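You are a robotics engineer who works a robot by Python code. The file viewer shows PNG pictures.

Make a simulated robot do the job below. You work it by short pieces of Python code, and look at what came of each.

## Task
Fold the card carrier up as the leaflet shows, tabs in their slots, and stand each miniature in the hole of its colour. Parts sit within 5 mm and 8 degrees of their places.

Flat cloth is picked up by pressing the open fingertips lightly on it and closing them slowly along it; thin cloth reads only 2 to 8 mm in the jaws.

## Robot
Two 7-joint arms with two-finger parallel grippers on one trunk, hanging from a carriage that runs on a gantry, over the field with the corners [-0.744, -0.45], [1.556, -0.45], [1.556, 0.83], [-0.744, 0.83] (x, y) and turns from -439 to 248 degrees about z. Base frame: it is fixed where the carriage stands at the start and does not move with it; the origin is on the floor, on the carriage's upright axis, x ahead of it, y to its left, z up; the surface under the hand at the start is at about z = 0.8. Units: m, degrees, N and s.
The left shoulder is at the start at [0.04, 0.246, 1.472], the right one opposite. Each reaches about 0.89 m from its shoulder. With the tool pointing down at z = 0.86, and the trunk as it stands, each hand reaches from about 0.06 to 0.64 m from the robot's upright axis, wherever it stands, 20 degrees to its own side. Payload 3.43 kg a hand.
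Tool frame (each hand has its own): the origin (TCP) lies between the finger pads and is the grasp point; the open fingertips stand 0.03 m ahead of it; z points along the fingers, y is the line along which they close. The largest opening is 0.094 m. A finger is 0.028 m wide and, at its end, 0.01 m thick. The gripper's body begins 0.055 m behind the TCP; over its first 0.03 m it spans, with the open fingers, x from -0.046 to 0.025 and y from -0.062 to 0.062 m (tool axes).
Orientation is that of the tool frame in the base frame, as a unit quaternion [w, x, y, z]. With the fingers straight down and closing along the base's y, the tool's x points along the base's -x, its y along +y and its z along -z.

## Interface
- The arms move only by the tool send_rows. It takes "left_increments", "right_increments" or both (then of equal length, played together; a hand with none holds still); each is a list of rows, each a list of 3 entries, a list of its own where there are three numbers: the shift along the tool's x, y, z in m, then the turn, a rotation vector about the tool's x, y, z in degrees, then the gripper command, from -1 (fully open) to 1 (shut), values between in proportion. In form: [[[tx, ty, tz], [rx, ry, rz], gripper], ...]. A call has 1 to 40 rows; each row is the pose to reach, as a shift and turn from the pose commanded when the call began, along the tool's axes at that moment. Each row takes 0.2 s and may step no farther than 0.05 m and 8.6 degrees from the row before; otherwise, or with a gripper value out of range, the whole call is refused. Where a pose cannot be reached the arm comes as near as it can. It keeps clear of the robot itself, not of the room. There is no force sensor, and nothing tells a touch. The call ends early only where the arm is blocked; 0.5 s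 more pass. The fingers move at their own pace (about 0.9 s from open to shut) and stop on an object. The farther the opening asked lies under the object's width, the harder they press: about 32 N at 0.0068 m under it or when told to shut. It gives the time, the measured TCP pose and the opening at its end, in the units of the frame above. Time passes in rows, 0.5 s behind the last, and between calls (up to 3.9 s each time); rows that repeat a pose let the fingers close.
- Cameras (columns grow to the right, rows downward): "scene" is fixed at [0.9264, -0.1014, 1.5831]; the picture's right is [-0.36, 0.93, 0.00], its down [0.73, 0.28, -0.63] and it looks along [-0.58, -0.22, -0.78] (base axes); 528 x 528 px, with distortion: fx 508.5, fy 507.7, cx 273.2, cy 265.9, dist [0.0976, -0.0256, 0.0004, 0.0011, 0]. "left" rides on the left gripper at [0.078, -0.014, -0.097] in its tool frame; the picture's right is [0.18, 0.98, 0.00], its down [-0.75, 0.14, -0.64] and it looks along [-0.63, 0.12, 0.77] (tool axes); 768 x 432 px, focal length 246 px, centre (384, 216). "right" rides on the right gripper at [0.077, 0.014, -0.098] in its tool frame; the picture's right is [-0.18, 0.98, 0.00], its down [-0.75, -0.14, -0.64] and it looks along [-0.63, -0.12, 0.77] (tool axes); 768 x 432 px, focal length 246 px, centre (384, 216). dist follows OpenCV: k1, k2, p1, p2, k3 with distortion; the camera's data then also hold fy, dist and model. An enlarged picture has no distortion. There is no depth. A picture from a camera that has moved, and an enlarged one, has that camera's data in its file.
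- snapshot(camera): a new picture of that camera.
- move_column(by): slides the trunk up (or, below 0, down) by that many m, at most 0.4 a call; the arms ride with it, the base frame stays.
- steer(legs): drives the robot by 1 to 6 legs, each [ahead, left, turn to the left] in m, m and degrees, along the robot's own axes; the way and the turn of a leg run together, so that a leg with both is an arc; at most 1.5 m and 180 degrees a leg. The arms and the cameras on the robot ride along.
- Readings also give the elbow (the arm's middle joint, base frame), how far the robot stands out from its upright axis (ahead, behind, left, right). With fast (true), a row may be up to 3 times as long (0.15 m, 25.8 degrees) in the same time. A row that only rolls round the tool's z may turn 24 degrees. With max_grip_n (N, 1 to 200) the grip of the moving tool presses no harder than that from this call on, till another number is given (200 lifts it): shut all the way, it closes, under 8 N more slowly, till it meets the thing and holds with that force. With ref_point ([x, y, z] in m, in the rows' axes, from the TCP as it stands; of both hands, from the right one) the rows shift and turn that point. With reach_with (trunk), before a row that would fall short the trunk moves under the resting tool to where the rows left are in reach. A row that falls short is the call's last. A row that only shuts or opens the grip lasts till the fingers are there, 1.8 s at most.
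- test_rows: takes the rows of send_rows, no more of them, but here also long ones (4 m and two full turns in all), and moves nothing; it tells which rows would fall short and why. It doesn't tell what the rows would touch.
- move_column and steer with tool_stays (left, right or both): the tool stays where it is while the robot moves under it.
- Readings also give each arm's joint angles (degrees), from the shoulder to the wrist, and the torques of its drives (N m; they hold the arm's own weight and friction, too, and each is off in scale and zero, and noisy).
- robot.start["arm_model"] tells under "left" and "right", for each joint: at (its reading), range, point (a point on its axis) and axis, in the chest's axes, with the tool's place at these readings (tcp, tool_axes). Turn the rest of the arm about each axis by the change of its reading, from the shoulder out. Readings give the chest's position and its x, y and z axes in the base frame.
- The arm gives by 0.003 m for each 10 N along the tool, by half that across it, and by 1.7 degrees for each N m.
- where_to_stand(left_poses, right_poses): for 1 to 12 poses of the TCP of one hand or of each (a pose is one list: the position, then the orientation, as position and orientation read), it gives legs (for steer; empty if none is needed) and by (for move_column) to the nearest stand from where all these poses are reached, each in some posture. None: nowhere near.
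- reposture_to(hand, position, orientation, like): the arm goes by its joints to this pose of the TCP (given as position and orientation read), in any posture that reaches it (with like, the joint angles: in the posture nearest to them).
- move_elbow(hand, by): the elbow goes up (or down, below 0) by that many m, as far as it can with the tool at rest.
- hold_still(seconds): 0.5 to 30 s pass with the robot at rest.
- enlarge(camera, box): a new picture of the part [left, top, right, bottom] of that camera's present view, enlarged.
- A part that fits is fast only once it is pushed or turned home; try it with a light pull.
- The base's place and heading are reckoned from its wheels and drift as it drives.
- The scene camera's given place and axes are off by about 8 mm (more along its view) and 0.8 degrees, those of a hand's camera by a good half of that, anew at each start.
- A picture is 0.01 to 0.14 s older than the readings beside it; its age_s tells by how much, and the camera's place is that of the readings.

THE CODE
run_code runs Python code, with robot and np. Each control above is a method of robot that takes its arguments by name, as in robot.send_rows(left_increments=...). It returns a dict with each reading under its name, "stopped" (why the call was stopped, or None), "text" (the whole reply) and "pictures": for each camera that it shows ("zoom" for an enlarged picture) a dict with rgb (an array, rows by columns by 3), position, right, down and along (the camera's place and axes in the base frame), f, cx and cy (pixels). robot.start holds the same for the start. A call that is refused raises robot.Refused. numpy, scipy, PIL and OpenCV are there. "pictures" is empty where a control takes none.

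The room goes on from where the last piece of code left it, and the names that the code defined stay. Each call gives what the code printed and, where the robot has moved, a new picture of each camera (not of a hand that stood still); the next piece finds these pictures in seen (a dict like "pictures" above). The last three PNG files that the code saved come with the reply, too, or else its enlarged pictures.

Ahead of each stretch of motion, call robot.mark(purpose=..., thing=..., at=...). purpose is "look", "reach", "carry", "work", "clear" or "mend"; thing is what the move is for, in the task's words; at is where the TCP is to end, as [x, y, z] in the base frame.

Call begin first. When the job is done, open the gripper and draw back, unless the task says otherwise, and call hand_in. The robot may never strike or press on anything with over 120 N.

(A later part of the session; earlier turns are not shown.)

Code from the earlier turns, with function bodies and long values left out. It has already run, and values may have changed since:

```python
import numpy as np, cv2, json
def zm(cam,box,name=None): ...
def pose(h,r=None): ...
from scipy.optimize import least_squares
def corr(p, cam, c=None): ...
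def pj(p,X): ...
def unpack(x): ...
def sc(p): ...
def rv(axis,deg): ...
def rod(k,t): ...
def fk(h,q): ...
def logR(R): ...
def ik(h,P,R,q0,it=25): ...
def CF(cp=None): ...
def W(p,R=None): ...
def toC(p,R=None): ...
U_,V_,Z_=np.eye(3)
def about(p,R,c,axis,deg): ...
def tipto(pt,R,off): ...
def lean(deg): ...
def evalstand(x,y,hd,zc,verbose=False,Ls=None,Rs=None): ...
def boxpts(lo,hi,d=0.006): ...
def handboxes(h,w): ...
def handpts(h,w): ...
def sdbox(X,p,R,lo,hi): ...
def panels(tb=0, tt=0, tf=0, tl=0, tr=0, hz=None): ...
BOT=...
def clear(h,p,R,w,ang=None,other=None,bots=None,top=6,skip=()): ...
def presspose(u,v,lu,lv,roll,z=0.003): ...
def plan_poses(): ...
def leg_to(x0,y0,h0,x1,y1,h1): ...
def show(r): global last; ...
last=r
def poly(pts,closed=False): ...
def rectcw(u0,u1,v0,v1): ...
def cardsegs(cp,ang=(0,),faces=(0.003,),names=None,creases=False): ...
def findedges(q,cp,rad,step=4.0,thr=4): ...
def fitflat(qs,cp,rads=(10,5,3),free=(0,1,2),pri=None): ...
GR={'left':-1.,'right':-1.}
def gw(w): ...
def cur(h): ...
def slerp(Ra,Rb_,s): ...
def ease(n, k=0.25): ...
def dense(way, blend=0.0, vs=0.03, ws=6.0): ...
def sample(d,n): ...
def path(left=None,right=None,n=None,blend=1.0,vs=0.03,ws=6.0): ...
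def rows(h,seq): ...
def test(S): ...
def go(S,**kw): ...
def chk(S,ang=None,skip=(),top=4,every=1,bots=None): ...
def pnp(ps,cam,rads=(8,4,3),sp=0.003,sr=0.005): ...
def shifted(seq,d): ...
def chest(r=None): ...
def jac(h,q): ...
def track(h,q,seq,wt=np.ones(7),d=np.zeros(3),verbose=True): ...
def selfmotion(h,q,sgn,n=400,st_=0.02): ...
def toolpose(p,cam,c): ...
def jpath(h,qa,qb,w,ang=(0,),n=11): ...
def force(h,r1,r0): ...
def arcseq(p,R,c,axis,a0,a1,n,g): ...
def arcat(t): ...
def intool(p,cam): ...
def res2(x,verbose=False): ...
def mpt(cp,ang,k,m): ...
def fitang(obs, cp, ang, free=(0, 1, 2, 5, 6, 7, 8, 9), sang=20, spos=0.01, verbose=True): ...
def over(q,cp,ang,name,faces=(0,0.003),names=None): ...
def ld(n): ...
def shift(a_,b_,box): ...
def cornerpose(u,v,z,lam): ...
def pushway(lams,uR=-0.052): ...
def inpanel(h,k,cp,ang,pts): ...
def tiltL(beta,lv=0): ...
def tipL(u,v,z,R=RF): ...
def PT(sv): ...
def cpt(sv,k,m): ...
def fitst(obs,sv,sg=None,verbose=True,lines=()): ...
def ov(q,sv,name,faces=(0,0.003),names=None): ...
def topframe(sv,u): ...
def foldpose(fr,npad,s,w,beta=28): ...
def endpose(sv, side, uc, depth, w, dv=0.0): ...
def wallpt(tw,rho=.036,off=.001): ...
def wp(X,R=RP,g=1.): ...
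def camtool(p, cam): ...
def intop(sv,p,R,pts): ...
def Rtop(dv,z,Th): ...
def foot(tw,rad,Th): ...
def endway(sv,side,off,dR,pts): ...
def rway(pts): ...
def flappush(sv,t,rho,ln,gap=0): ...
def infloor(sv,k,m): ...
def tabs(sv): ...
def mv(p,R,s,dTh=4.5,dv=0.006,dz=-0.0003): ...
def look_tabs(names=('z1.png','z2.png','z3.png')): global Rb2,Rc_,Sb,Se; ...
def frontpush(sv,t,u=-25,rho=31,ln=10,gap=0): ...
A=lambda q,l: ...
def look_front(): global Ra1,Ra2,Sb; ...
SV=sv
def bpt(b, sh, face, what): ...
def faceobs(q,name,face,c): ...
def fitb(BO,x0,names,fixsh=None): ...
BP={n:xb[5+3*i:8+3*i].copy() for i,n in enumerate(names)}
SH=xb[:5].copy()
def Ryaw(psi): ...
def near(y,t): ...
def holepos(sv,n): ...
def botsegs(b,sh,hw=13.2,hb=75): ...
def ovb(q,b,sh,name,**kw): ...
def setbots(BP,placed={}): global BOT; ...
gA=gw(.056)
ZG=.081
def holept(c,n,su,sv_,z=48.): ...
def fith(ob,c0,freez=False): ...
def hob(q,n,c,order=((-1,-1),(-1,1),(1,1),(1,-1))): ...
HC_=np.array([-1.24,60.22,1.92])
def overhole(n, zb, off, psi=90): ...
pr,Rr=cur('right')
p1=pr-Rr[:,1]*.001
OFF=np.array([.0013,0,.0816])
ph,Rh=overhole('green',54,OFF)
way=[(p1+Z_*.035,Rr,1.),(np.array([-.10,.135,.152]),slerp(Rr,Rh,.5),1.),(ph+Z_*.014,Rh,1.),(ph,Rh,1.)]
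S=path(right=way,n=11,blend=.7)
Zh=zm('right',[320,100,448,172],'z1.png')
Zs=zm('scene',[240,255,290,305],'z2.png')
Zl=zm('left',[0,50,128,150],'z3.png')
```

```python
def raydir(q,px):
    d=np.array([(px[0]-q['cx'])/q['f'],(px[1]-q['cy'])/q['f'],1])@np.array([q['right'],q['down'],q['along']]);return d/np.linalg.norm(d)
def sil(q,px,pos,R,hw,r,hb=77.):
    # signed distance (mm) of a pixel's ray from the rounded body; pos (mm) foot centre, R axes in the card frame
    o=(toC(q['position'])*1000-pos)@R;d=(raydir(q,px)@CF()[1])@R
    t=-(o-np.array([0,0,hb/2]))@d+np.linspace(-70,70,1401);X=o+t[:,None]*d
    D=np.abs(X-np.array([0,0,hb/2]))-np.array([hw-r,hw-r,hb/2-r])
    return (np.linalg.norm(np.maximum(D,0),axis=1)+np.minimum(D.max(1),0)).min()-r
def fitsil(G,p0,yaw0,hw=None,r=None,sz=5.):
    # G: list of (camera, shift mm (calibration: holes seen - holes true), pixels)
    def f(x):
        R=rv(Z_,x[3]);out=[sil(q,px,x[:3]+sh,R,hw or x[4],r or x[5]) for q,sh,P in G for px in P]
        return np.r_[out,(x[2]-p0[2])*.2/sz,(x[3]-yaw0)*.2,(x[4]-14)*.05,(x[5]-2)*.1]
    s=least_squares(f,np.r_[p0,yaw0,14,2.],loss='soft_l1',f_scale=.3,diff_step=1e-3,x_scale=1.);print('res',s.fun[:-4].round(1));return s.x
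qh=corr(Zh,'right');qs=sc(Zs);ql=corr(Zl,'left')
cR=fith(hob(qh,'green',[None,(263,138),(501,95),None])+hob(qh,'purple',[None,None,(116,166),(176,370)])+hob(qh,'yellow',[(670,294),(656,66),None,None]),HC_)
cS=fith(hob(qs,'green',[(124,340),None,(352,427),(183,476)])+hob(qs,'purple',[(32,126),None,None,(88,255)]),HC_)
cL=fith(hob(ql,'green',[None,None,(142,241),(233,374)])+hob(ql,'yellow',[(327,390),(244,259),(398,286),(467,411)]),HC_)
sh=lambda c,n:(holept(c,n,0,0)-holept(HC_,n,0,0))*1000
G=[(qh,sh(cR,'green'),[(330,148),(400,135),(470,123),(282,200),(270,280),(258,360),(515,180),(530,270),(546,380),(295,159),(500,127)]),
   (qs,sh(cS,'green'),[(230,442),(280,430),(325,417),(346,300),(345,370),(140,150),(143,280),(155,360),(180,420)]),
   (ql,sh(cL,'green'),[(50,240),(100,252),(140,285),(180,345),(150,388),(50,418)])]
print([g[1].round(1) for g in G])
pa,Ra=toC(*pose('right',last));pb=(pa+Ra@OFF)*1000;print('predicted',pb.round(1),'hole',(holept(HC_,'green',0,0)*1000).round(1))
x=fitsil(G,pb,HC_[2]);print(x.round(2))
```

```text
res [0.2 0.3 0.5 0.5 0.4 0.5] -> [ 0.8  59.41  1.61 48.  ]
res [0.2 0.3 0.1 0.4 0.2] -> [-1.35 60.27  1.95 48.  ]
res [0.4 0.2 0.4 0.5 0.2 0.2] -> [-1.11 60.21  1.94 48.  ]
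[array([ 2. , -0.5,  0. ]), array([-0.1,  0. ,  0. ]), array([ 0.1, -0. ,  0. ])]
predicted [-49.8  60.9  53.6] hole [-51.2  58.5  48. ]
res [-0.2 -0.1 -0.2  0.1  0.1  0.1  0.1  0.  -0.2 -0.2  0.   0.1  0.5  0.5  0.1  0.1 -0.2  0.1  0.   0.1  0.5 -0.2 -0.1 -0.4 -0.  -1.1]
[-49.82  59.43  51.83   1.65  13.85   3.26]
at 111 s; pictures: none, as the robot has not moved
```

```python
pr,Rr=cur('right');dl=np.array([-.0014,-.0005,0])
S={'right':[(pr+dl*a_-Z_*z,Rr,1.) for a_,z in ((1,.001),(1,.005),(1,.010))]}
rprev=last
r=go(S)
print(force('right',r,rprev).round(1))
Zh=zm('right',[320,100,448,172],'z1.png');Zs=zm('scene',[240,255,290,305],'z2.png');Zl=zm('left',[0,50,128,150],'z3.png')
```

```text
t 111.6 stopped None
left card [289.6 149.6 199.5] dev mm [-0.4 -0.4 -0.5] deg [-0.1 -0.2 -0.4] w 0.0508 q [-47.6, 33.5, -29.8, 132.2, 11.3, -76.3, 20.2] tq [-5.14, 4.23, 0.12, 8.14, -0.23, 0.06, -0.04]
right card [-50.6  56.2 125. ] dev mm [ 1.9 -0.5 -0.6] deg [ 0.3 -0.   0.1] w 0.0272 q [-43.0, 20.3, -32.0, 116.7, 23.7, -69.0, 26.5] tq [-4.88, 1.65, -2.21, 7.58, -0.08, -0.11, 0.03]
chest [0.4517, -0.1055, 1.5215] [0.4522, -0.1071, -36.4]
[-0.2  0.2 -0.5]
at 112 s; pictures: scene, right, z1.png, z2.png, z3.png
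```

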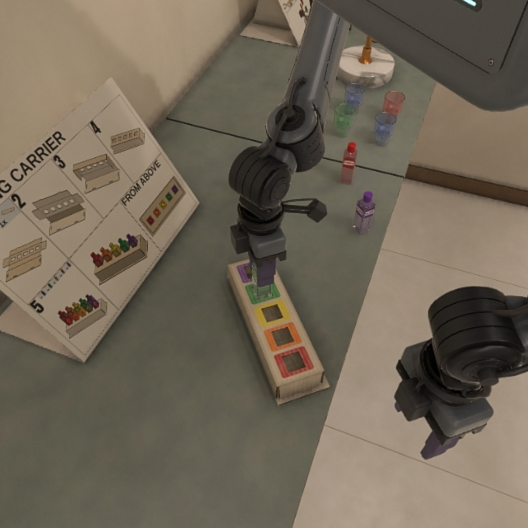

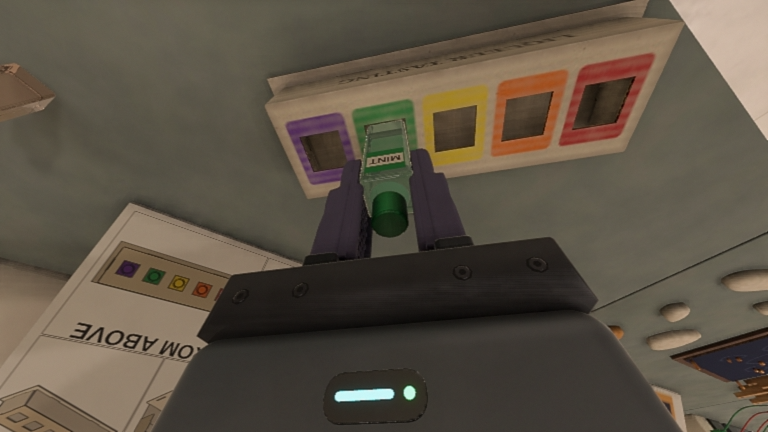

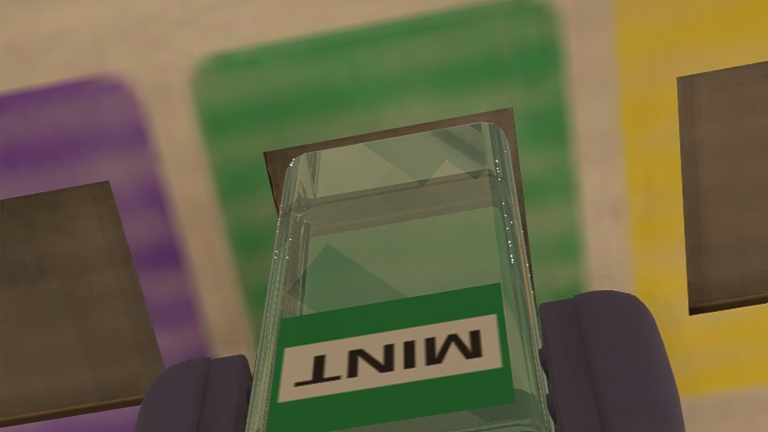

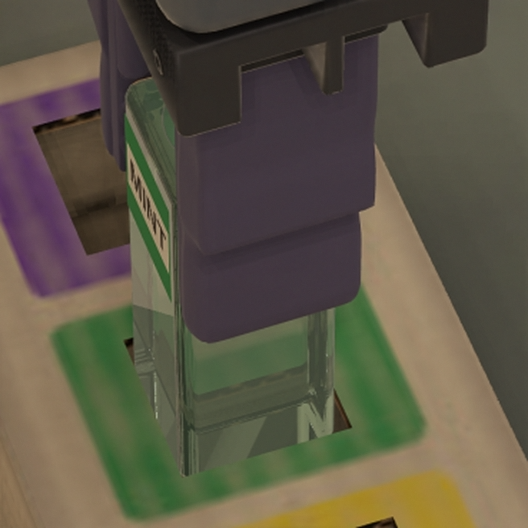

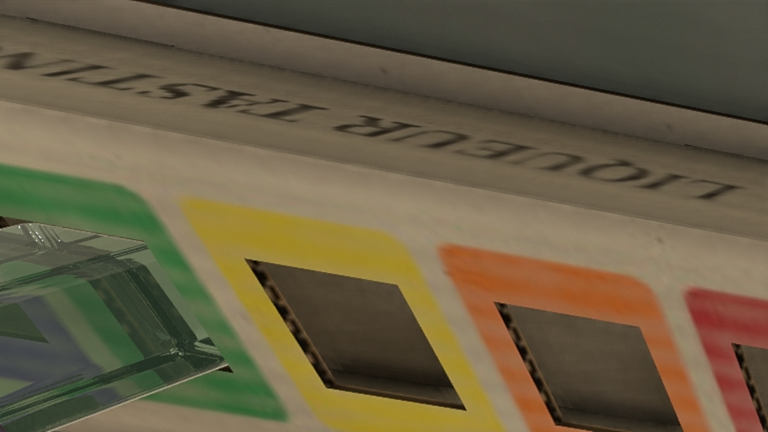

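```python
pr,Rr=cur('right');pe=pr+V_*.0007;pe[2]=.0846
S={'right':[(pr+(pe-pr)*s,Rr,1.) for s in (.2,.5,.78,.94,1)]}
r=go(S)
gB=gw(.039)
if abs(toC(pose('right',r)[0])[2]-pe[2])<.002:
    robot.mark(purpose='clear',thing='green miniature',at=list(W(pe)))
    r=go({'right':[(pe,Rr,gB)]})
Zh=zm('right',[275,110,499,236],'z1.png');Zs=zm('scene',[230,245,300,315],'z2.png')
```

```text
t 112.9 stopped None
left card [289.6 149.7 199.5] dev mm [-0.4 -0.3 -0.5] deg [-0.1 -0.2 -0.4] w 0.0508 q [-47.6, 33.5, -29.8, 132.2, 11.3, -76.3, 20.1] tq [-5.28, 3.24, 0.81, 7.92, -0.23, 0.05, 0.05]
right card [-51.   57.3  86. ] dev mm [ 1.5 -0.1  1.4] deg [ 0.3 -0.   0.1] w 0.0272 q [-41.9, 15.8, -28.4, 108.6, 18.1, -63.9, 27.2] tq [-4.86, 0.76, -1.32, 7.06, -0.18, -0.24, 0.02]
chest [0.4516, -0.1055, 1.5216] [0.4522, -0.1071, -36.4]
t 113.6 stopped None
left card [289.6 149.7 199.4] dev mm [-0.4 -0.3 -0.6] deg [-0.1 -0.2 -0.4] w 0.0508 q [-47.6, 33.5, -29.8, 132.2, 11.2, -76.3, 20.1] tq [-5.07, 4.14, -0.01, 8.67, -0.2, -0.11, 0.07]
right card [-51.2  57.3  85.9] dev mm [ 1.4 -0.1  1.3] deg [ 0.3 -0.   0.1] w 0.0389 q [-41.9, 15.8, -28.4, 108.6, 18.0, -63.9, 27.2] tq [-4.91, 0.62, -1.74, 6.89, -0.29, -0.19, 0.03]
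chest [0.4516, -0.1056, 1.5215] [0.4522, -0.1071, -36.4]
at 114 s; pictures: scene, right, z1.png, z2.png
```

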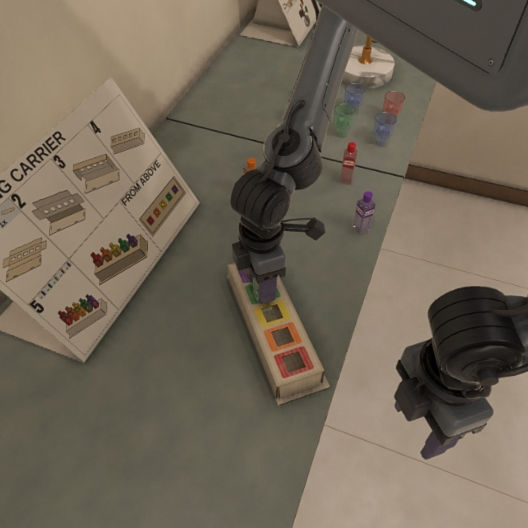

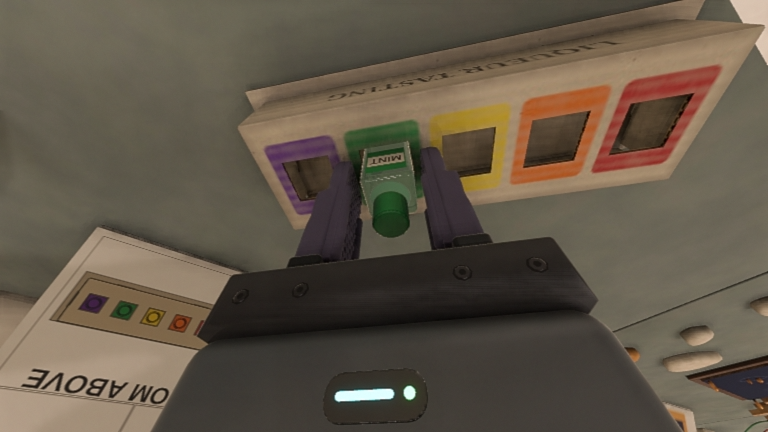

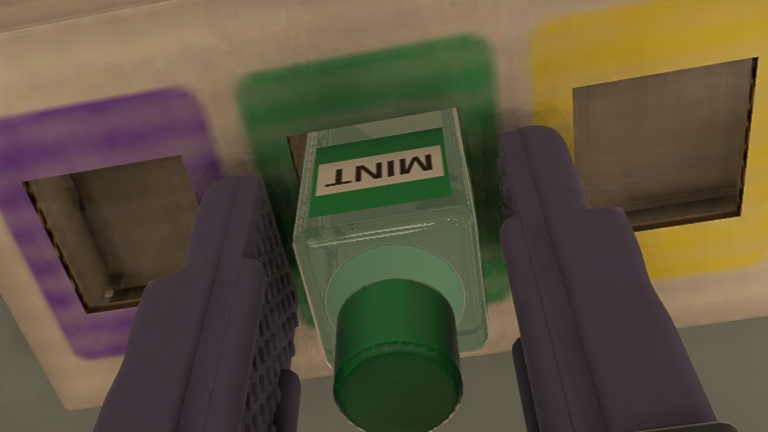

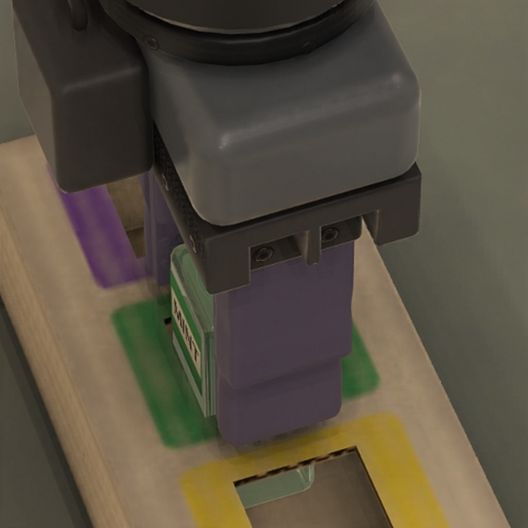

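```python
BP['green']=np.r_[holept(HC_,'green',0,0)[:2]*1000,HC_[2]]
def setbots(BP):
    global BOT
    BOT={n:np.r_[W([b[0]/1000,b[1]/1000,0])[:2],.895] for n,b in BP.items()}
setbots(BP)
def reachway(n,psi0=110,comp=(-.0009,.0012),mid=None,n_=None,stop=False):
    b=BP[n];pg=np.array([b[0]/1000+comp[0],b[1]/1000+comp[1],ZG]);Rg=Ryaw(near(b[2],psi0));pr,Rr=cur('right')
    p1=pr+Rr[:,0]*.038+Z_*.03;pre=pg-Rg[:,0]*.028+Z_*.05
    way=[(p1,Rr,GR['right'])]+[(np.array(m),slerp(Rr,Rg,.6),gA) for m in (mid or [])]+[(pre,Rg,gA)]
    if not stop: way+=[(pg+Z_*.012,Rg,gA),(pg,Rg,gA)]
    S=path(right=way,n=n_,blend=.7,vs=.034,ws=7)
    S['right']=[(p,R,GR['right'] if (p-pr)@Rr[:,0]<.03 and i<4 else gA) for i,(p,R,g) in enumerate(S['right'])]
    return S,pg,Rg
S,pg,Rg=reachway('purple')
for p,R,g in S['right']: print((p*1000).round(),round(g,2),end=' ')
print();chk(S,ang=SV,top=6);t=test(S)
```

```text
[-53.  65.  91.] 0.17 [-54.  82. 103.] 0.17 [-61. 107. 115.] -0.19 [-79. 137. 118.] -0.19 [-98. 167. 121.] -0.19 [-117.  198.  123.] -0.19 [-135.  228.  126.] -0.19 [-154.  258.  128.] -0.19 [-171.  287.  126.] -0.19 [-177.  307.  107.] -0.19 [-179.  317.   90.] -0.19 [-179.  318.   81.] -0.19 
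right 12 [((0.1, 0), ('tip+', 'green')), ((2.9, 0), ('tip-', 'green')), ((9.1, 0), ('fin+', 'green')), ((9.3, 11), ('tip+', 'purple')), ((9.7, 11), ('fin+', 'purple')), ((10.7, 10), ('tip-', 'purple'))]
every row is in reach
at 114 s; pictures: scene
```

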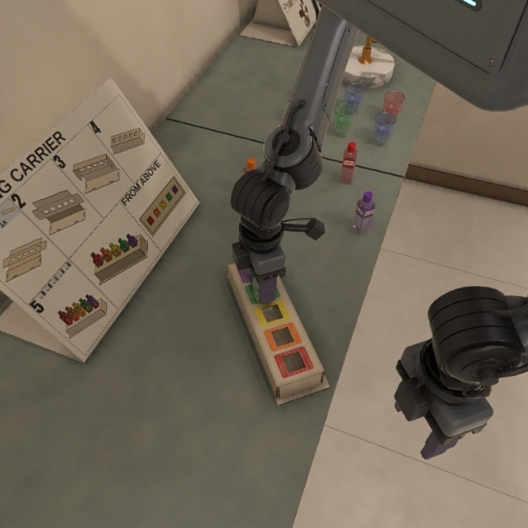

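```python
robot.mark(purpose='reach',thing='purple miniature',at=list(W(pg)))
r=go(S)
Zh=zm('right',[275,110,499,236],'z1.png');Zs=zm('scene',[222,240,322,340],'z2.png')
```

```text
t 116.6 stopped None
left card [289.7 150.1 199.5] dev mm [-0.3  0.1 -0.5] deg [-0.1 -0.2 -0.4] w 0.0508 q [-47.7, 33.5, -29.8, 132.3, 11.3, -76.3, 20.1] tq [-5.88, 3.97, 0.09, 8.07, -0.21, 0.02, 0.09]
right card [-177.5  317.8   81.7] dev mm [ 1.3 -0.1  0.7] deg [-0.   0.3 -0.1] w 0.0565 q [-50.8, 40.9, -64.2, 97.4, 39.1, -34.6, 46.8] tq [-11.59, 4.72, -5.78, 3.89, -0.32, -0.24, 0.0]
chest [0.4523, -0.1049, 1.5213] [0.4522, -0.1071, -36.4]
at 117 s; pictures: scene, right, z1.png, z2.png
```

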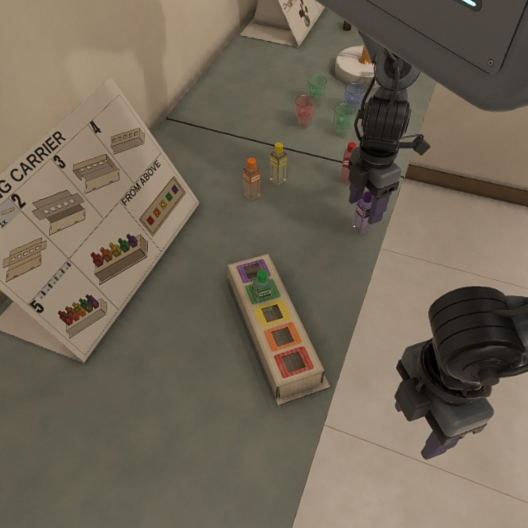

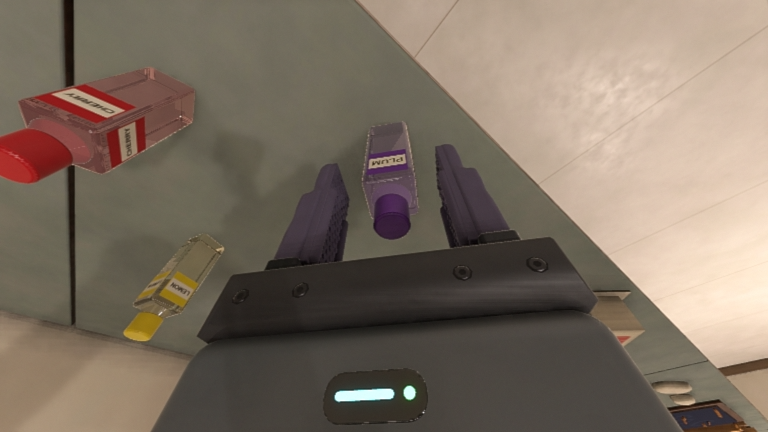

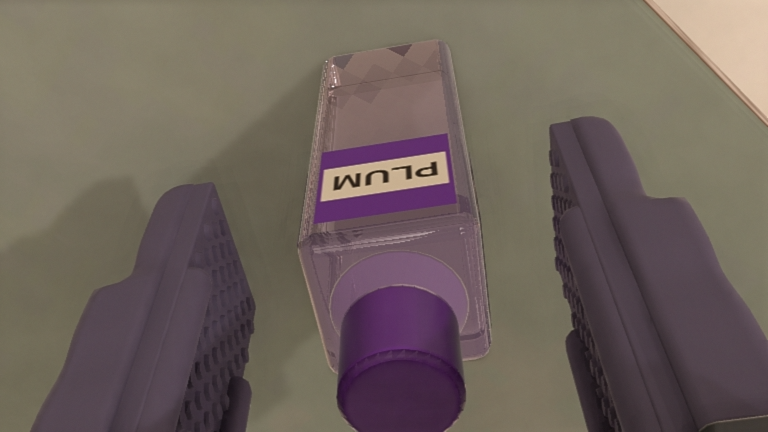

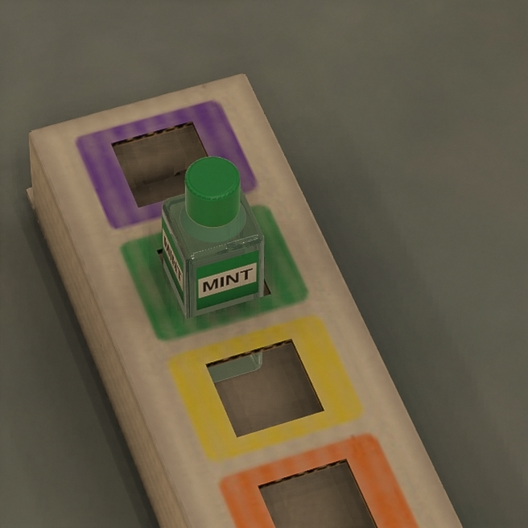

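```python
def inhand(n,face,lab,cap,q=None,zb=0):
    q=corr(Zh,'right') if q is None else q
    ob=faceobs(q,n,face,lab)+[(q,np.array(cap,float),n,0,'cap')]
    x=fitb(ob,np.r_[SH,BP[n]],[n],fixsh=SH);pa,Ra=toC(*pose('right',last))
    o=(np.r_[x[5:7],0]/1000-pa)@Ra;print(x[5:].round(1),'in tool',(o*1000).round(1));return x[5:],o
bb,o=inhand('purple',2,[(456,203),(313,223),(322,152),(447,133)],(401,398))
qs=sc(Zs);cS=fith(hob(qs,'purple',[(111,143),(193,122),None,(139,206)])+hob(qs,'yellow',[(205,365),(292,339),(324,411),(236,437)]),HC_)
Zr=zm('right',[0,55,240,190],'z1.png');Zy=zm('right',[70,225,290,349],'z2.png')
```

```text
res [0.2 0.3 0.2 0.2 0.3]
[-175.7  318.2  -80.6] in tool [ 0.   2.1 81.7]
res [0.4 0.2 0.3 0.3 0.3 0.3 0.1] -> [-1.17 59.97  1.66 48.  ]
at 117 s; pictures: z1.png, z2.png
```

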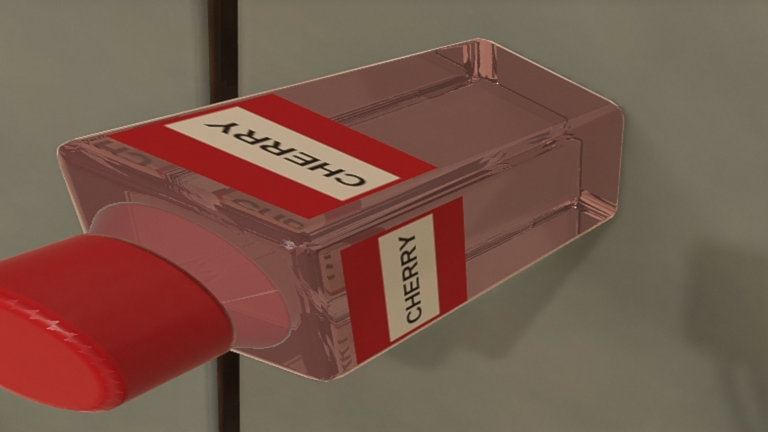

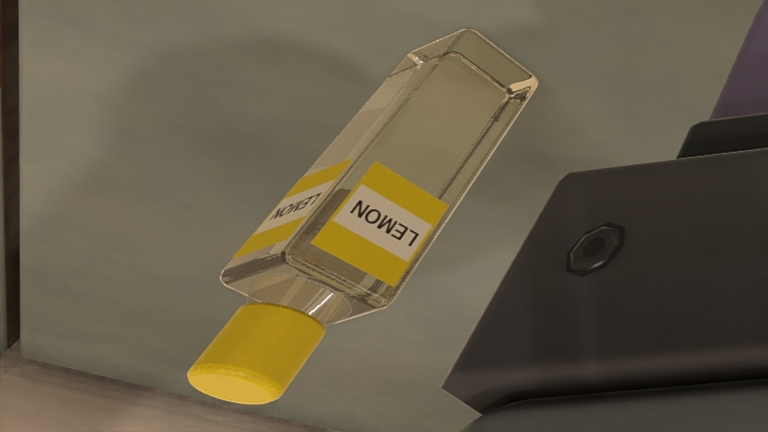

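```python
qr=corr(Zr,'right');qy=corr(Zy,'right')
xr=fitb(faceobs(qr,'red',0,[(357,365),(341,250),(463,196),(467,300)])+faceobs(qr,'red',1,[(307,219),(106,134),(272,94),(436,166)]),np.r_[SH,BP['red']],['red'],fixsh=SH);print(xr[5:].round(1),BP['red'].round(1))
xy=fitb(faceobs(qy,'yellow',1,[(394,287),(311,243),(375,161),(448,205)])+[(qy,np.array([235.,384]),'yellow',0,'cap')],np.r_[SH,BP['yellow']],['yellow'],fixsh=SH);print(xy[5:].round(1),BP['yellow'].round(1))
HC_=np.array([-1.2,60.1,1.8])
def grip(n):
    pr,Rr=cur('right');robot.mark(purpose='reach',thing=n+' miniature',at=list(W(pr)))
    return go({'right':[(pr,Rr,1.)]})
def carryway(n,OFF,zb=55,comp=(-.002,0),mid=None,n_=None):
    pr,Rr=cur('right');ph,Rh=overhole(n,zb,OFF);ph=ph+np.r_[comp,0]
    front=ph+Rh[:,0]*.075+Z_*.016
    way=[(pr+Z_*.035,Rr,1.)]+[(np.array(m),slerp(Rr,Rh,.5),1.) for m in (mid or [])]+[(front,Rh,1.),(ph+Z_*.016,Rh,1.),(ph,Rh,1.)]
    return path(right=way,n=n_,blend=.7,vs=.034,ws=7)
r=grip('purple')
OFF=np.array([o[0],0,.0817])
S=carryway('purple',OFF)
for p,R,g in S['right']: print((p*1000).round(),end=' ')
t=test(S)
Zh=zm('right',[275,110,499,236],'z1.png')
```

```text
res [0.6 0.6 0.5 0.5 0.1 0.8 0.7 0.4]
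[-328.6  350.3  -29.9] [-330.1  349.3  -29.9]
res [0.4 0.2 0.2 0.  0.3]
[-375.9  198.8  -64.5] [-377.3  199.7  -65.7]
t 118.8 stopped None
left card [289.7 150.1 199.5] dev mm [-0.3  0.1 -0.5] deg [-0.1 -0.2 -0.4] w 0.0508 q [-47.7, 33.5, -29.8, 132.3, 11.3, -76.3, 20.1] tq [-5.06, 4.16, 0.17, 7.54, -0.21, -0.07, 0.07]
right card [-176.4  317.6   82. ] dev mm [ 2.4 -0.4  1. ] deg [ 0.1  0.2 -0.1] w 0.0274 q [-50.8, 40.9, -64.2, 97.5, 39.0, -34.8, 46.8] tq [-10.9, 4.2, -5.9, 3.86, -0.29, -0.12, 0.07]
chest [0.4523, -0.1049, 1.5212] [0.4522, -0.1071, -36.4]
[-179.  318.   92.] [-177.  312.  111.] [-166.  286.  122.] [-152.  251.  129.] [-139.  216.  136.] [-125.  181.  143.] [-111.  146.  150.] [-105.  110.  153.] [-104.   76.  152.] [-103.   58.  147.] [-103.   57.  137.] every row is in reach
at 119 s; pictures: scene, right, z1.png
```

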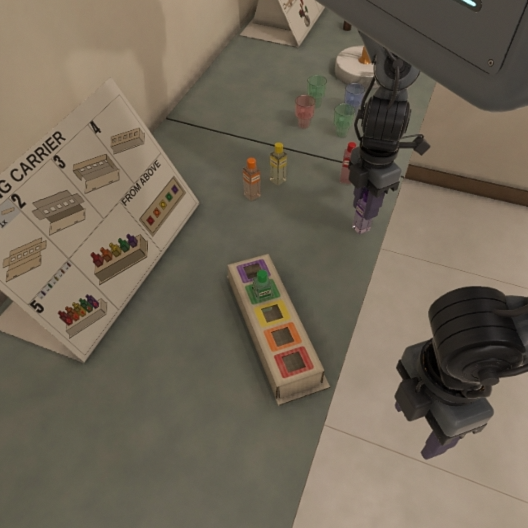

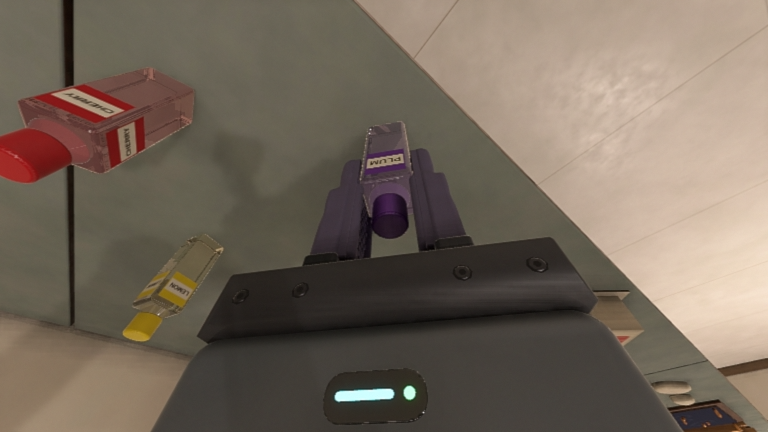

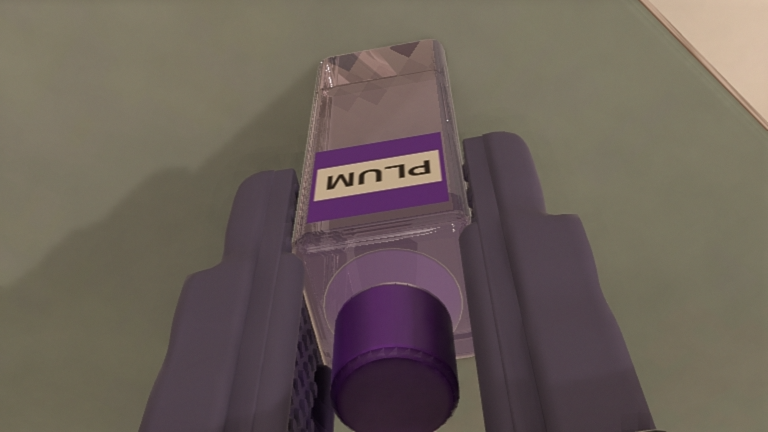

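```python
OFF=np.array([.0003,0,.082])
S=carryway('purple',OFF,zb=54,n_=13)
robot.mark(purpose='carry',thing='purple miniature',at=list(W(overhole('purple',3,OFF)[0])))
r=go(S)
def offs(n,OFF):
    pa,Ra=toC(*pose('right',last));pb=(pa+Ra@OFF)*1000;d=pb-holept(HC_,n,0,0)*1000;print('foot - hole',d.round(1));return d
d=offs('purple',OFF)
Zh=zm('right',[320,100,448,172],'z1.png');Zs=zm('scene',[230,240,280,290],'z2.png')
```

```text
t 121.7 stopped None
left card [289.9 150.1 199.5] dev mm [-0.1  0.1 -0.5] deg [-0.1 -0.2 -0.4] w 0.0508 q [-47.7, 33.6, -29.8, 132.3, 11.3, -76.3, 20.2] tq [-5.62, 3.46, 0.48, 8.54, -0.22, 0.06, -0.02]
right card [-101.3   57.5  136.9] dev mm [1.9 0.9 0.9] deg [-0.1  0.1  0.2] w 0.0273 q [-44.5, 35.4, -27.0, 121.3, -7.0, -66.7, 62.2] tq [-4.39, 4.73, -0.63, 7.76, -0.16, -0.05, -0.01]
chest [0.4523, -0.1048, 1.5212] [0.4522, -0.1071, -36.4]
foot - hole [-0.3  0.8  6.9]
at 122 s; pictures: scene, right, z1.png, z2.png
```

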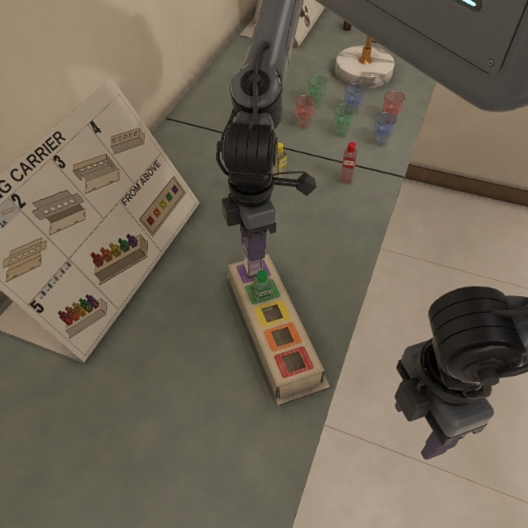

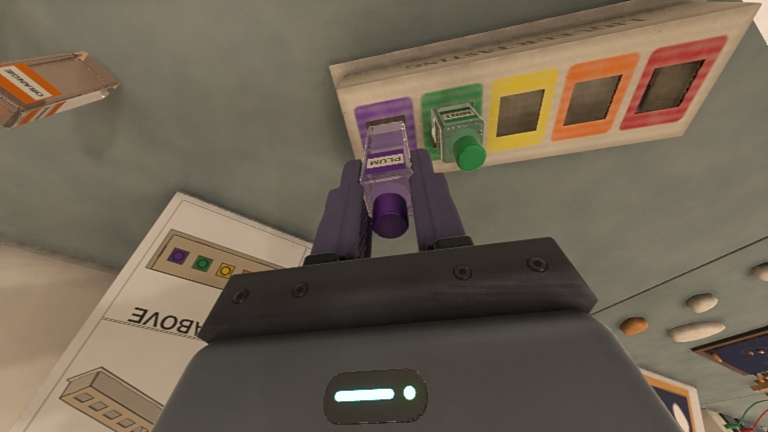

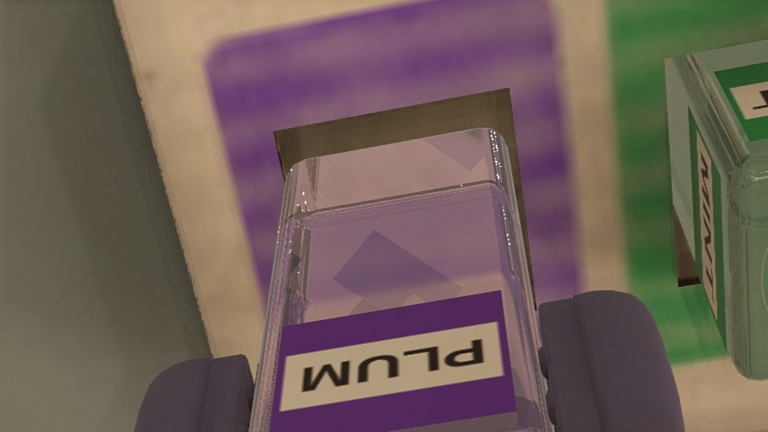

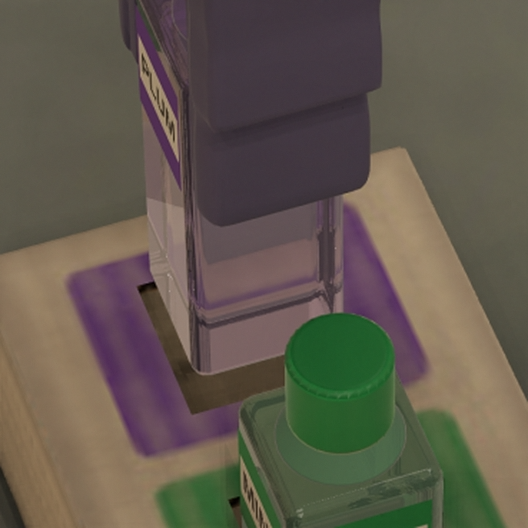

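```python
qh=corr(Zh,'right');qs=sc(Zs)
def fith1(ob):
    def f(x):
        r=[]
        for q,px,n,su,sv_ in ob:
            X=W(holept(np.r_[x,HC_[2]],n,su,sv_));r+=list((pj(q,X)[0]-px)*((X-q['position'])@q['along'])/q['f']*1000)
        return np.array(r)
    s=least_squares(f,HC_[:2]);print('res',s.fun.round(1),(s.x-HC_[:2]).round(2));return np.r_[s.x-HC_[:2],0]
sR=fith1(hob(qh,'purple',[None,(274,131),(509,88),None]));sS=fith1(hob(qs,'purple',[(136,286),None,None,(192,413)]))
G=[(qh,sR,[(330,153),(400,141),(470,128),(282,200),(270,280),(258,360),(515,180),(530,270),(546,380),(296,163),(500,132)]),
   (qs,sS,[(225,371),(270,361),(344,230),(343,290),(141,130),(147,230),(163,305),(183,348)])]
pa,Ra=toC(*pose('right',last));pb=(pa+Ra@OFF)*1000
x=fitsil(G,pb,HC_[2],hw=13.8,r=3.);print(x.round(2),(x[:3]-holept(HC_,'purple',0,0)*1000).round(1))
```

```text
res [ 0.1 -0.  -0.1 -0. ] [-0.58 -0.62]
res [ 0.2  0.1 -0.2 -0.1] [-0.22 -0.23]
res [-0.  -0.2 -0.3  0.3  0.4  0.4  0.3  0.3  0.  -0.  -0.1 -0.   0.5  0.5  0.2  0.  -0.   0.2  0. ]
[-100.97   57.11   53.58    2.48   14.      2.  ] [0.2 0.1 5.6]
at 122 s; pictures: none, as the robot has not moved
```

```python
def insert(n,OFF,dl,zend):
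    pr,Rr=cur('right');dl=np.r_[dl,0]/1000;z0=pr[2]
    r=go({'right':[(pr+dl-Z_*z,Rr,1.) for z in (.002,.007,.012)]})
    dz=toC(pose('right',r)[0])[2]-cur('right')[0][2];offs(n,OFF)
    if dz>.0028 or r['stopped']: print('met something',dz);return False
    pr,Rr=cur('right');pe=pr.copy();pe[2]=zend
    r=go({'right':[(pr+(pe-pr)*s,Rr,1.) for s in (.22,.52,.8,.95,1)]})
    dz=toC(pose('right',r)[0])[2]-pe[2];offs(n,OFF)
    if dz>.003 or r['stopped']: print('stands high',dz);return False
    robot.mark(purpose='clear',thing=n+' miniature',at=list(W(pe)))
    go({'right':[(pe,Rr,gw(.038))]});return True
ok=insert('purple',OFF,[0,.7],.085)
Zh=zm('right',[275,110,499,236],'z1.png');Zs=zm('scene',[222,240,322,340],'z2.png')
```

```text
t 122.7 stopped None
left card [289.9 150.1 199.5] dev mm [-0.1  0.1 -0.5] deg [-0.1 -0.2 -0.4] w 0.0508 q [-47.7, 33.5, -29.8, 132.3, 11.3, -76.3, 20.2] tq [-5.17, 4.19, 0.22, 8.21, -0.21, 0.02, -0.01]
right card [-100.8   57.2  124.6] dev mm [ 2.3 -0.2  0.6] deg [0.  0.  0.2] w 0.0273 q [-43.2, 35.0, -28.2, 118.7, -6.1, -65.4, 61.6] tq [-3.97, 4.05, -0.46, 7.49, -0.25, -0.06, 0.0]
chest [0.4524, -0.1048, 1.5212] [0.4522, -0.1071, -36.4]
foot - hole [ 0.3  0.5 -5.4]
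t 124.1 stopped None
left card [289.8 150.1 199.5] dev mm [-0.2  0.1 -0.5] deg [-0.1 -0.2 -0.4] w 0.0508 q [-47.7, 33.5, -29.8, 132.3, 11.3, -76.3, 20.1] tq [-5.79, 3.46, 0.07, 8.32, -0.22, 0.05, 0.03]
right card [-99.7  57.8  85.3] dev mm [3.5 0.4 0.3] deg [0.  0.  0.2] w 0.0273 q [-39.5, 33.1, -31.2, 110.8, -3.7, -61.0, 59.8] tq [-4.36, 4.77, -0.54, 6.92, -0.16, -0.15, 0.0]
chest [0.4523, -0.1048, 1.5212] [0.4522, -0.1071, -36.4]
foot - hole [  1.5   1.1 -44.7]
t 125.4 stopped None
left card [289.9 149.4 198.8] dev mm [-0.1 -0.6 -1.2] deg [-0.1 -0.2 -0.4] w 0.0508 q [-47.7, 33.4, -29.8, 132.2, 11.2, -76.2, 20.1] tq [-4.79, 3.92, 0.13, 8.05, -0.16, -0.04, 0.11]
right card [-99.7  57.9  85.1] dev mm [3.5 0.6 0.1] deg [0.  0.  0.2] w 0.0383 q [-39.0, 33.7, -31.9, 110.7, -4.0, -60.9, 60.9] tq [-4.33, 3.95, -0.15, 6.84, -0.26, -0.15, 0.04]
chest [0.4523, -0.1048, 1.5218] [0.4522, -0.1071, -36.4]
at 125 s; pictures: scene, right, z1.png, z2.png
```

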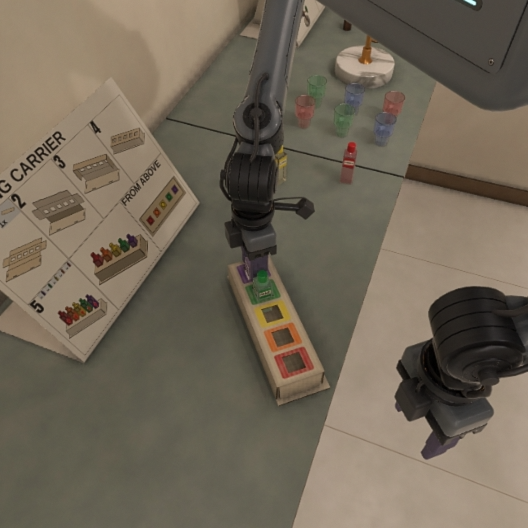

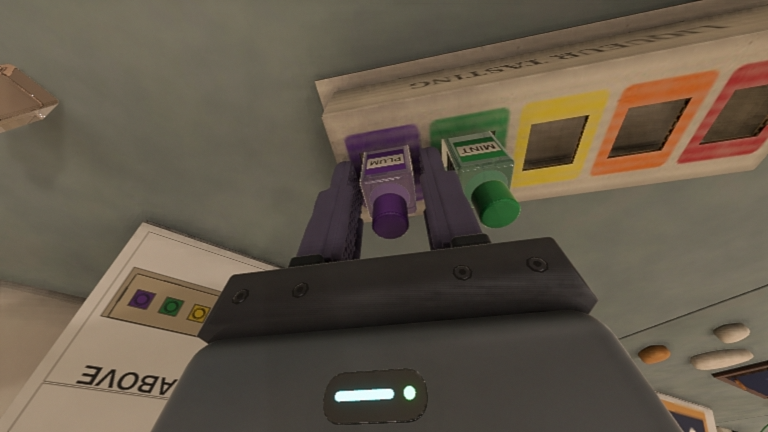

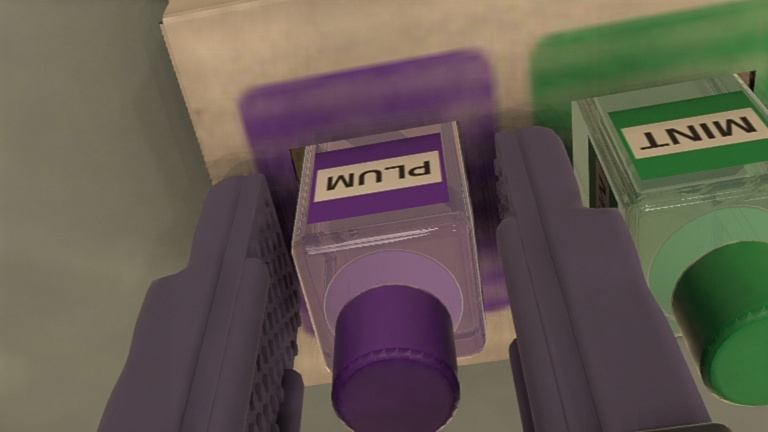

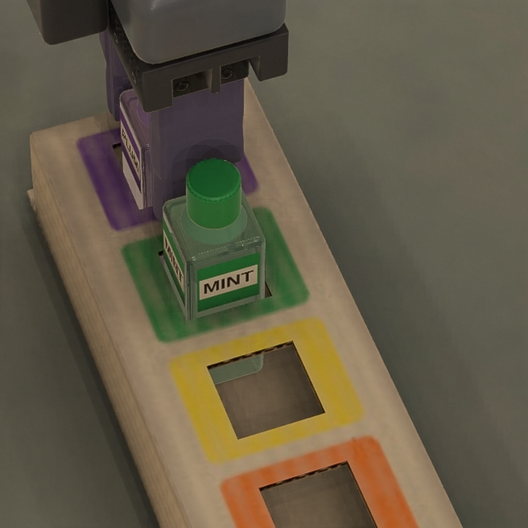

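```python
qs=sc(Zs);cS=fith(hob(qs,'yellow',[(207,367),(293,341),(325,413),(238,439)])+hob(qs,'orange',[(259,489),(348,462),None,None]),HC_)
HC_=np.r_[cS[:2],1.7]
for n in('green','purple'): BP[n]=np.r_[holept(HC_,n,0,0)[:2]*1000,HC_[2]]
BP['yellow']=np.array([-376.8,199.2,-65.]);BP['red']=np.array([-329.6,349.8,-29.9]);setbots(BP)
def reachway(n,psi0=110,comp=(-.0015,.0005),mid=None,n_=None,back=.02,up=.06):
    b=BP[n];pg=np.array([b[0]/1000+comp[0],b[1]/1000+comp[1],ZG]);Rg=Ryaw(near(b[2],psi0));pr,Rr=cur('right')
    pa=toC(pose('right',last)[0]);p1=pr+Rr[:,0]*.04+Z_*.034+np.r_[(pa-pr)[:2]*.4,0];pre=pg-Rg[:,0]*back+Z_*up
    way=[(p1,Rr,GR['right'])]+[(np.array(m),slerp(Rr,Rg,.6),gA) for m in (mid or [])]+[(pre,Rg,gA),(pg+Z_*.015,Rg,gA),(pg,Rg,gA)]
    S=path(right=way,n=n_,blend=.7,vs=.034,ws=7)
    S['right']=[(p,R,GR['right'] if (p-pr)@Rr[:,0]<.045 and i<4 else gA) for i,(p,R,g) in enumerate(S['right'])]
    return S,pg,Rg
S,pg,Rg=reachway('yellow',mid=[(-.25,.165,.152)],back=.012,up=.066,n_=15)
for p,R,g in S['right']: print((p*1000).round(),round(g,2),end=' ')
print();chk(S,ang=SV,top=12);t=test(S)
```

```text
res [0.2 0.2 0.1 0.1 0.1 0.3] -> [-0.17 60.24  1.69 48.  ]
[-103.   64.   91.] 0.19 [-103.   77.  102.] 0.19 [-108.   95.  116.] 0.19 [-131.  110.  125.] -0.19 [-162.  124.  132.] -0.19 [-192.  139.  139.] -0.19 [-223.  153.  146.] -0.19 [-255.  165.  151.] -0.19 [-288.  172.  150.] -0.19 [-323.  179.  149.] -0.19 [-356.  186.  147.] -0.19 [-374.  192.  131.] -0.19 [-377.  197.  107.] -0.19 [-378.  200.   90.] -0.19 [-378.  200.   81.] -0.19 
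right 15 [((0.0, 0), ('tip+', 'purple')), ((3.8, 0), ('tip-', 'purple')), ((5.7, 0), ('tip+', 'green')), ((7.3, 0), ('fin+', 'purple')), ((8.9, 13), ('tip+', 'yellow')), ((9.2, 14), ('fin+', 'yellow')), ((9.8, 0), ('fin+', 'green')), ((11.2, 13), ('tip-', 'yellow')), ((11.4, 14), ('fin-', 'yellow')), ((12.8, 0), ('fin-', 'purple')), ((14.2, 0), ('tip+', 'top')), ((14.7, 0), ('tip-', 'top'))]
every row is in reach
at 125 s; pictures: scene
```

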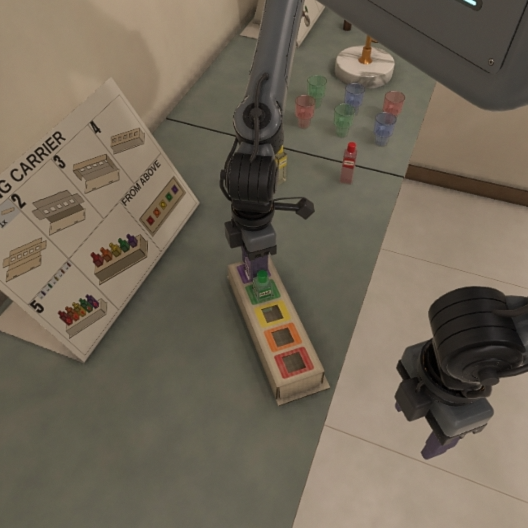

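```python
robot.mark(purpose='reach',thing='yellow miniature',at=list(W(pg)))
r=go(S)
Zh=zm('right',[275,110,499,236],'z1.png');Zs=zm('scene',[222,240,352,410],'z2.png')
```

```text
t 128.9 stopped None
left card [289.8 149.1 198.9] dev mm [-0.2 -0.9 -1.1] deg [-0.1 -0.2 -0.4] w 0.0508 q [-47.7, 33.6, -29.8, 132.3, 11.3, -76.3, 20.2] tq [-5.61, 3.74, 0.27, 8.13, -0.21, 0.09, 0.04]
right card [-376.4  199.6   81.2] dev mm [ 1.9 -0.1  0.2] deg [-0.1  0.1 -0.1] w 0.0561 q [-46.1, 69.2, -60.2, 95.9, 18.7, -19.9, 62.2] tq [-6.88, 10.56, -4.07, 1.68, -0.21, -0.21, -0.02]
chest [0.4523, -0.1049, 1.5211] [0.4522, -0.1071, -36.4]
at 129 s; pictures: scene, right, z1.png, z2.png
```

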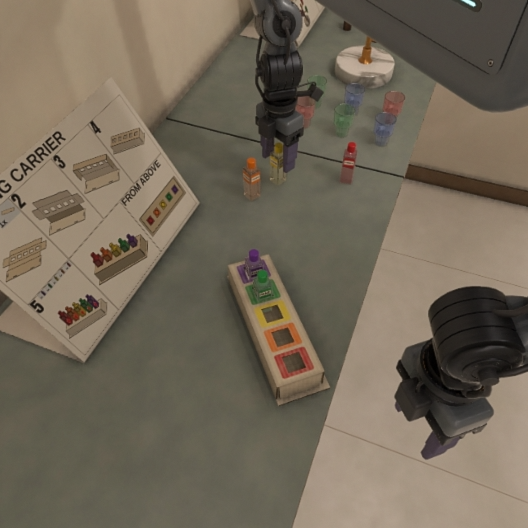

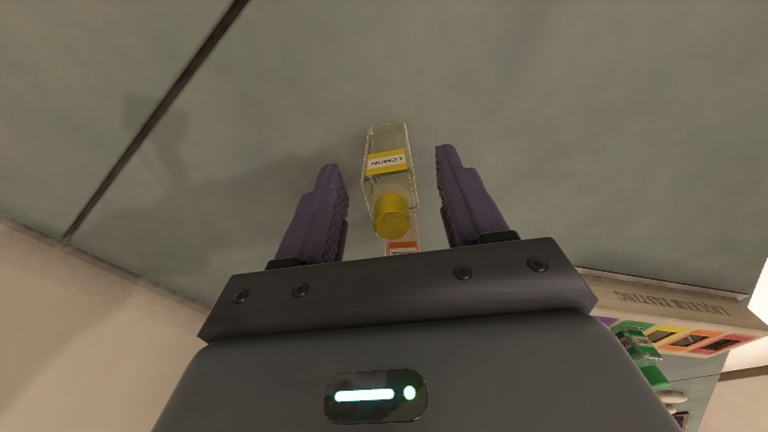

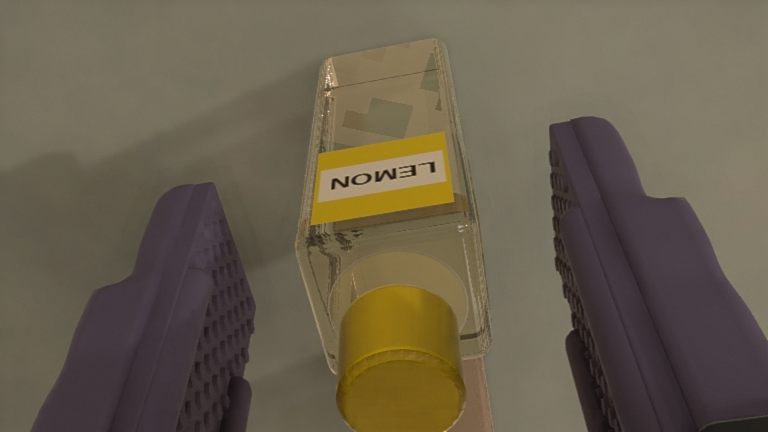

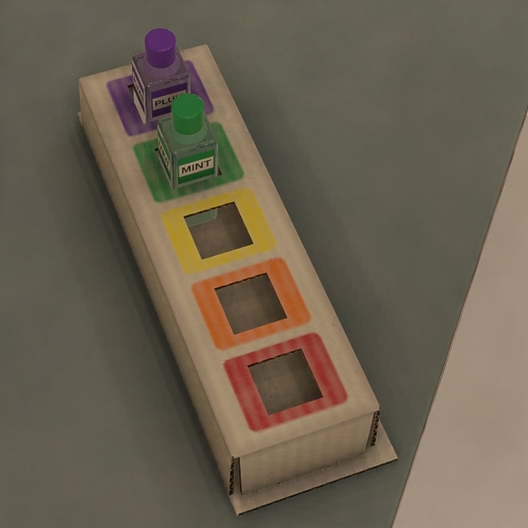

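```python
bb,o=inhand('yellow',2,[(455,201),(311,224),(319,153),(444,131)],(401,398))
qs=sc(Zs);cS=fith(hob(qs,'yellow',[(184,216),(234,202),(254,244),(202,259)])+hob(qs,'orange',[(214,287),(267,272),(288,318),(234,335)])+hob(qs,'red',[(246,365),(301,348),(324,398),(268,416)]),HC_)
r=grip('yellow')
Zh=zm('right',[275,110,499,236],'z1.png')
```

```text
res [0.3 0.2 0.3 0.1 0.2]
[-374.6  200.2  -64.8] in tool [-0.1  2.  81.2]
res [0.2 0.5 0.4 0.1 0.9 0.4 0.6 0.3 0.9 0.5 0.7 0.4] -> [-0.39 60.37  1.6  48.  ]
t 130.0 stopped None
left card [289.5 149.2 198.7] dev mm [-0.5 -0.8 -1.3] deg [-0.1 -0.2 -0.4] w 0.0508 q [-47.7, 33.5, -29.8, 132.3, 11.3, -76.3, 20.1] tq [-4.94, 4.69, 0.0, 8.33, -0.05, 0.01, 0.04]
right card [-377.2  200.    81.6] dev mm [1.1 0.3 0.6] deg [ 0.   0.2 -0.1] w 0.0274 q [-46.1, 69.3, -60.2, 96.1, 18.8, -20.1, 62.2] tq [-6.47, 10.13, -3.83, 1.54, -0.37, -0.01, 0.03]
chest [0.4522, -0.105, 1.5211] [0.4522, -0.1072, -36.4]
at 130 s; pictures: scene, right, z1.png
```

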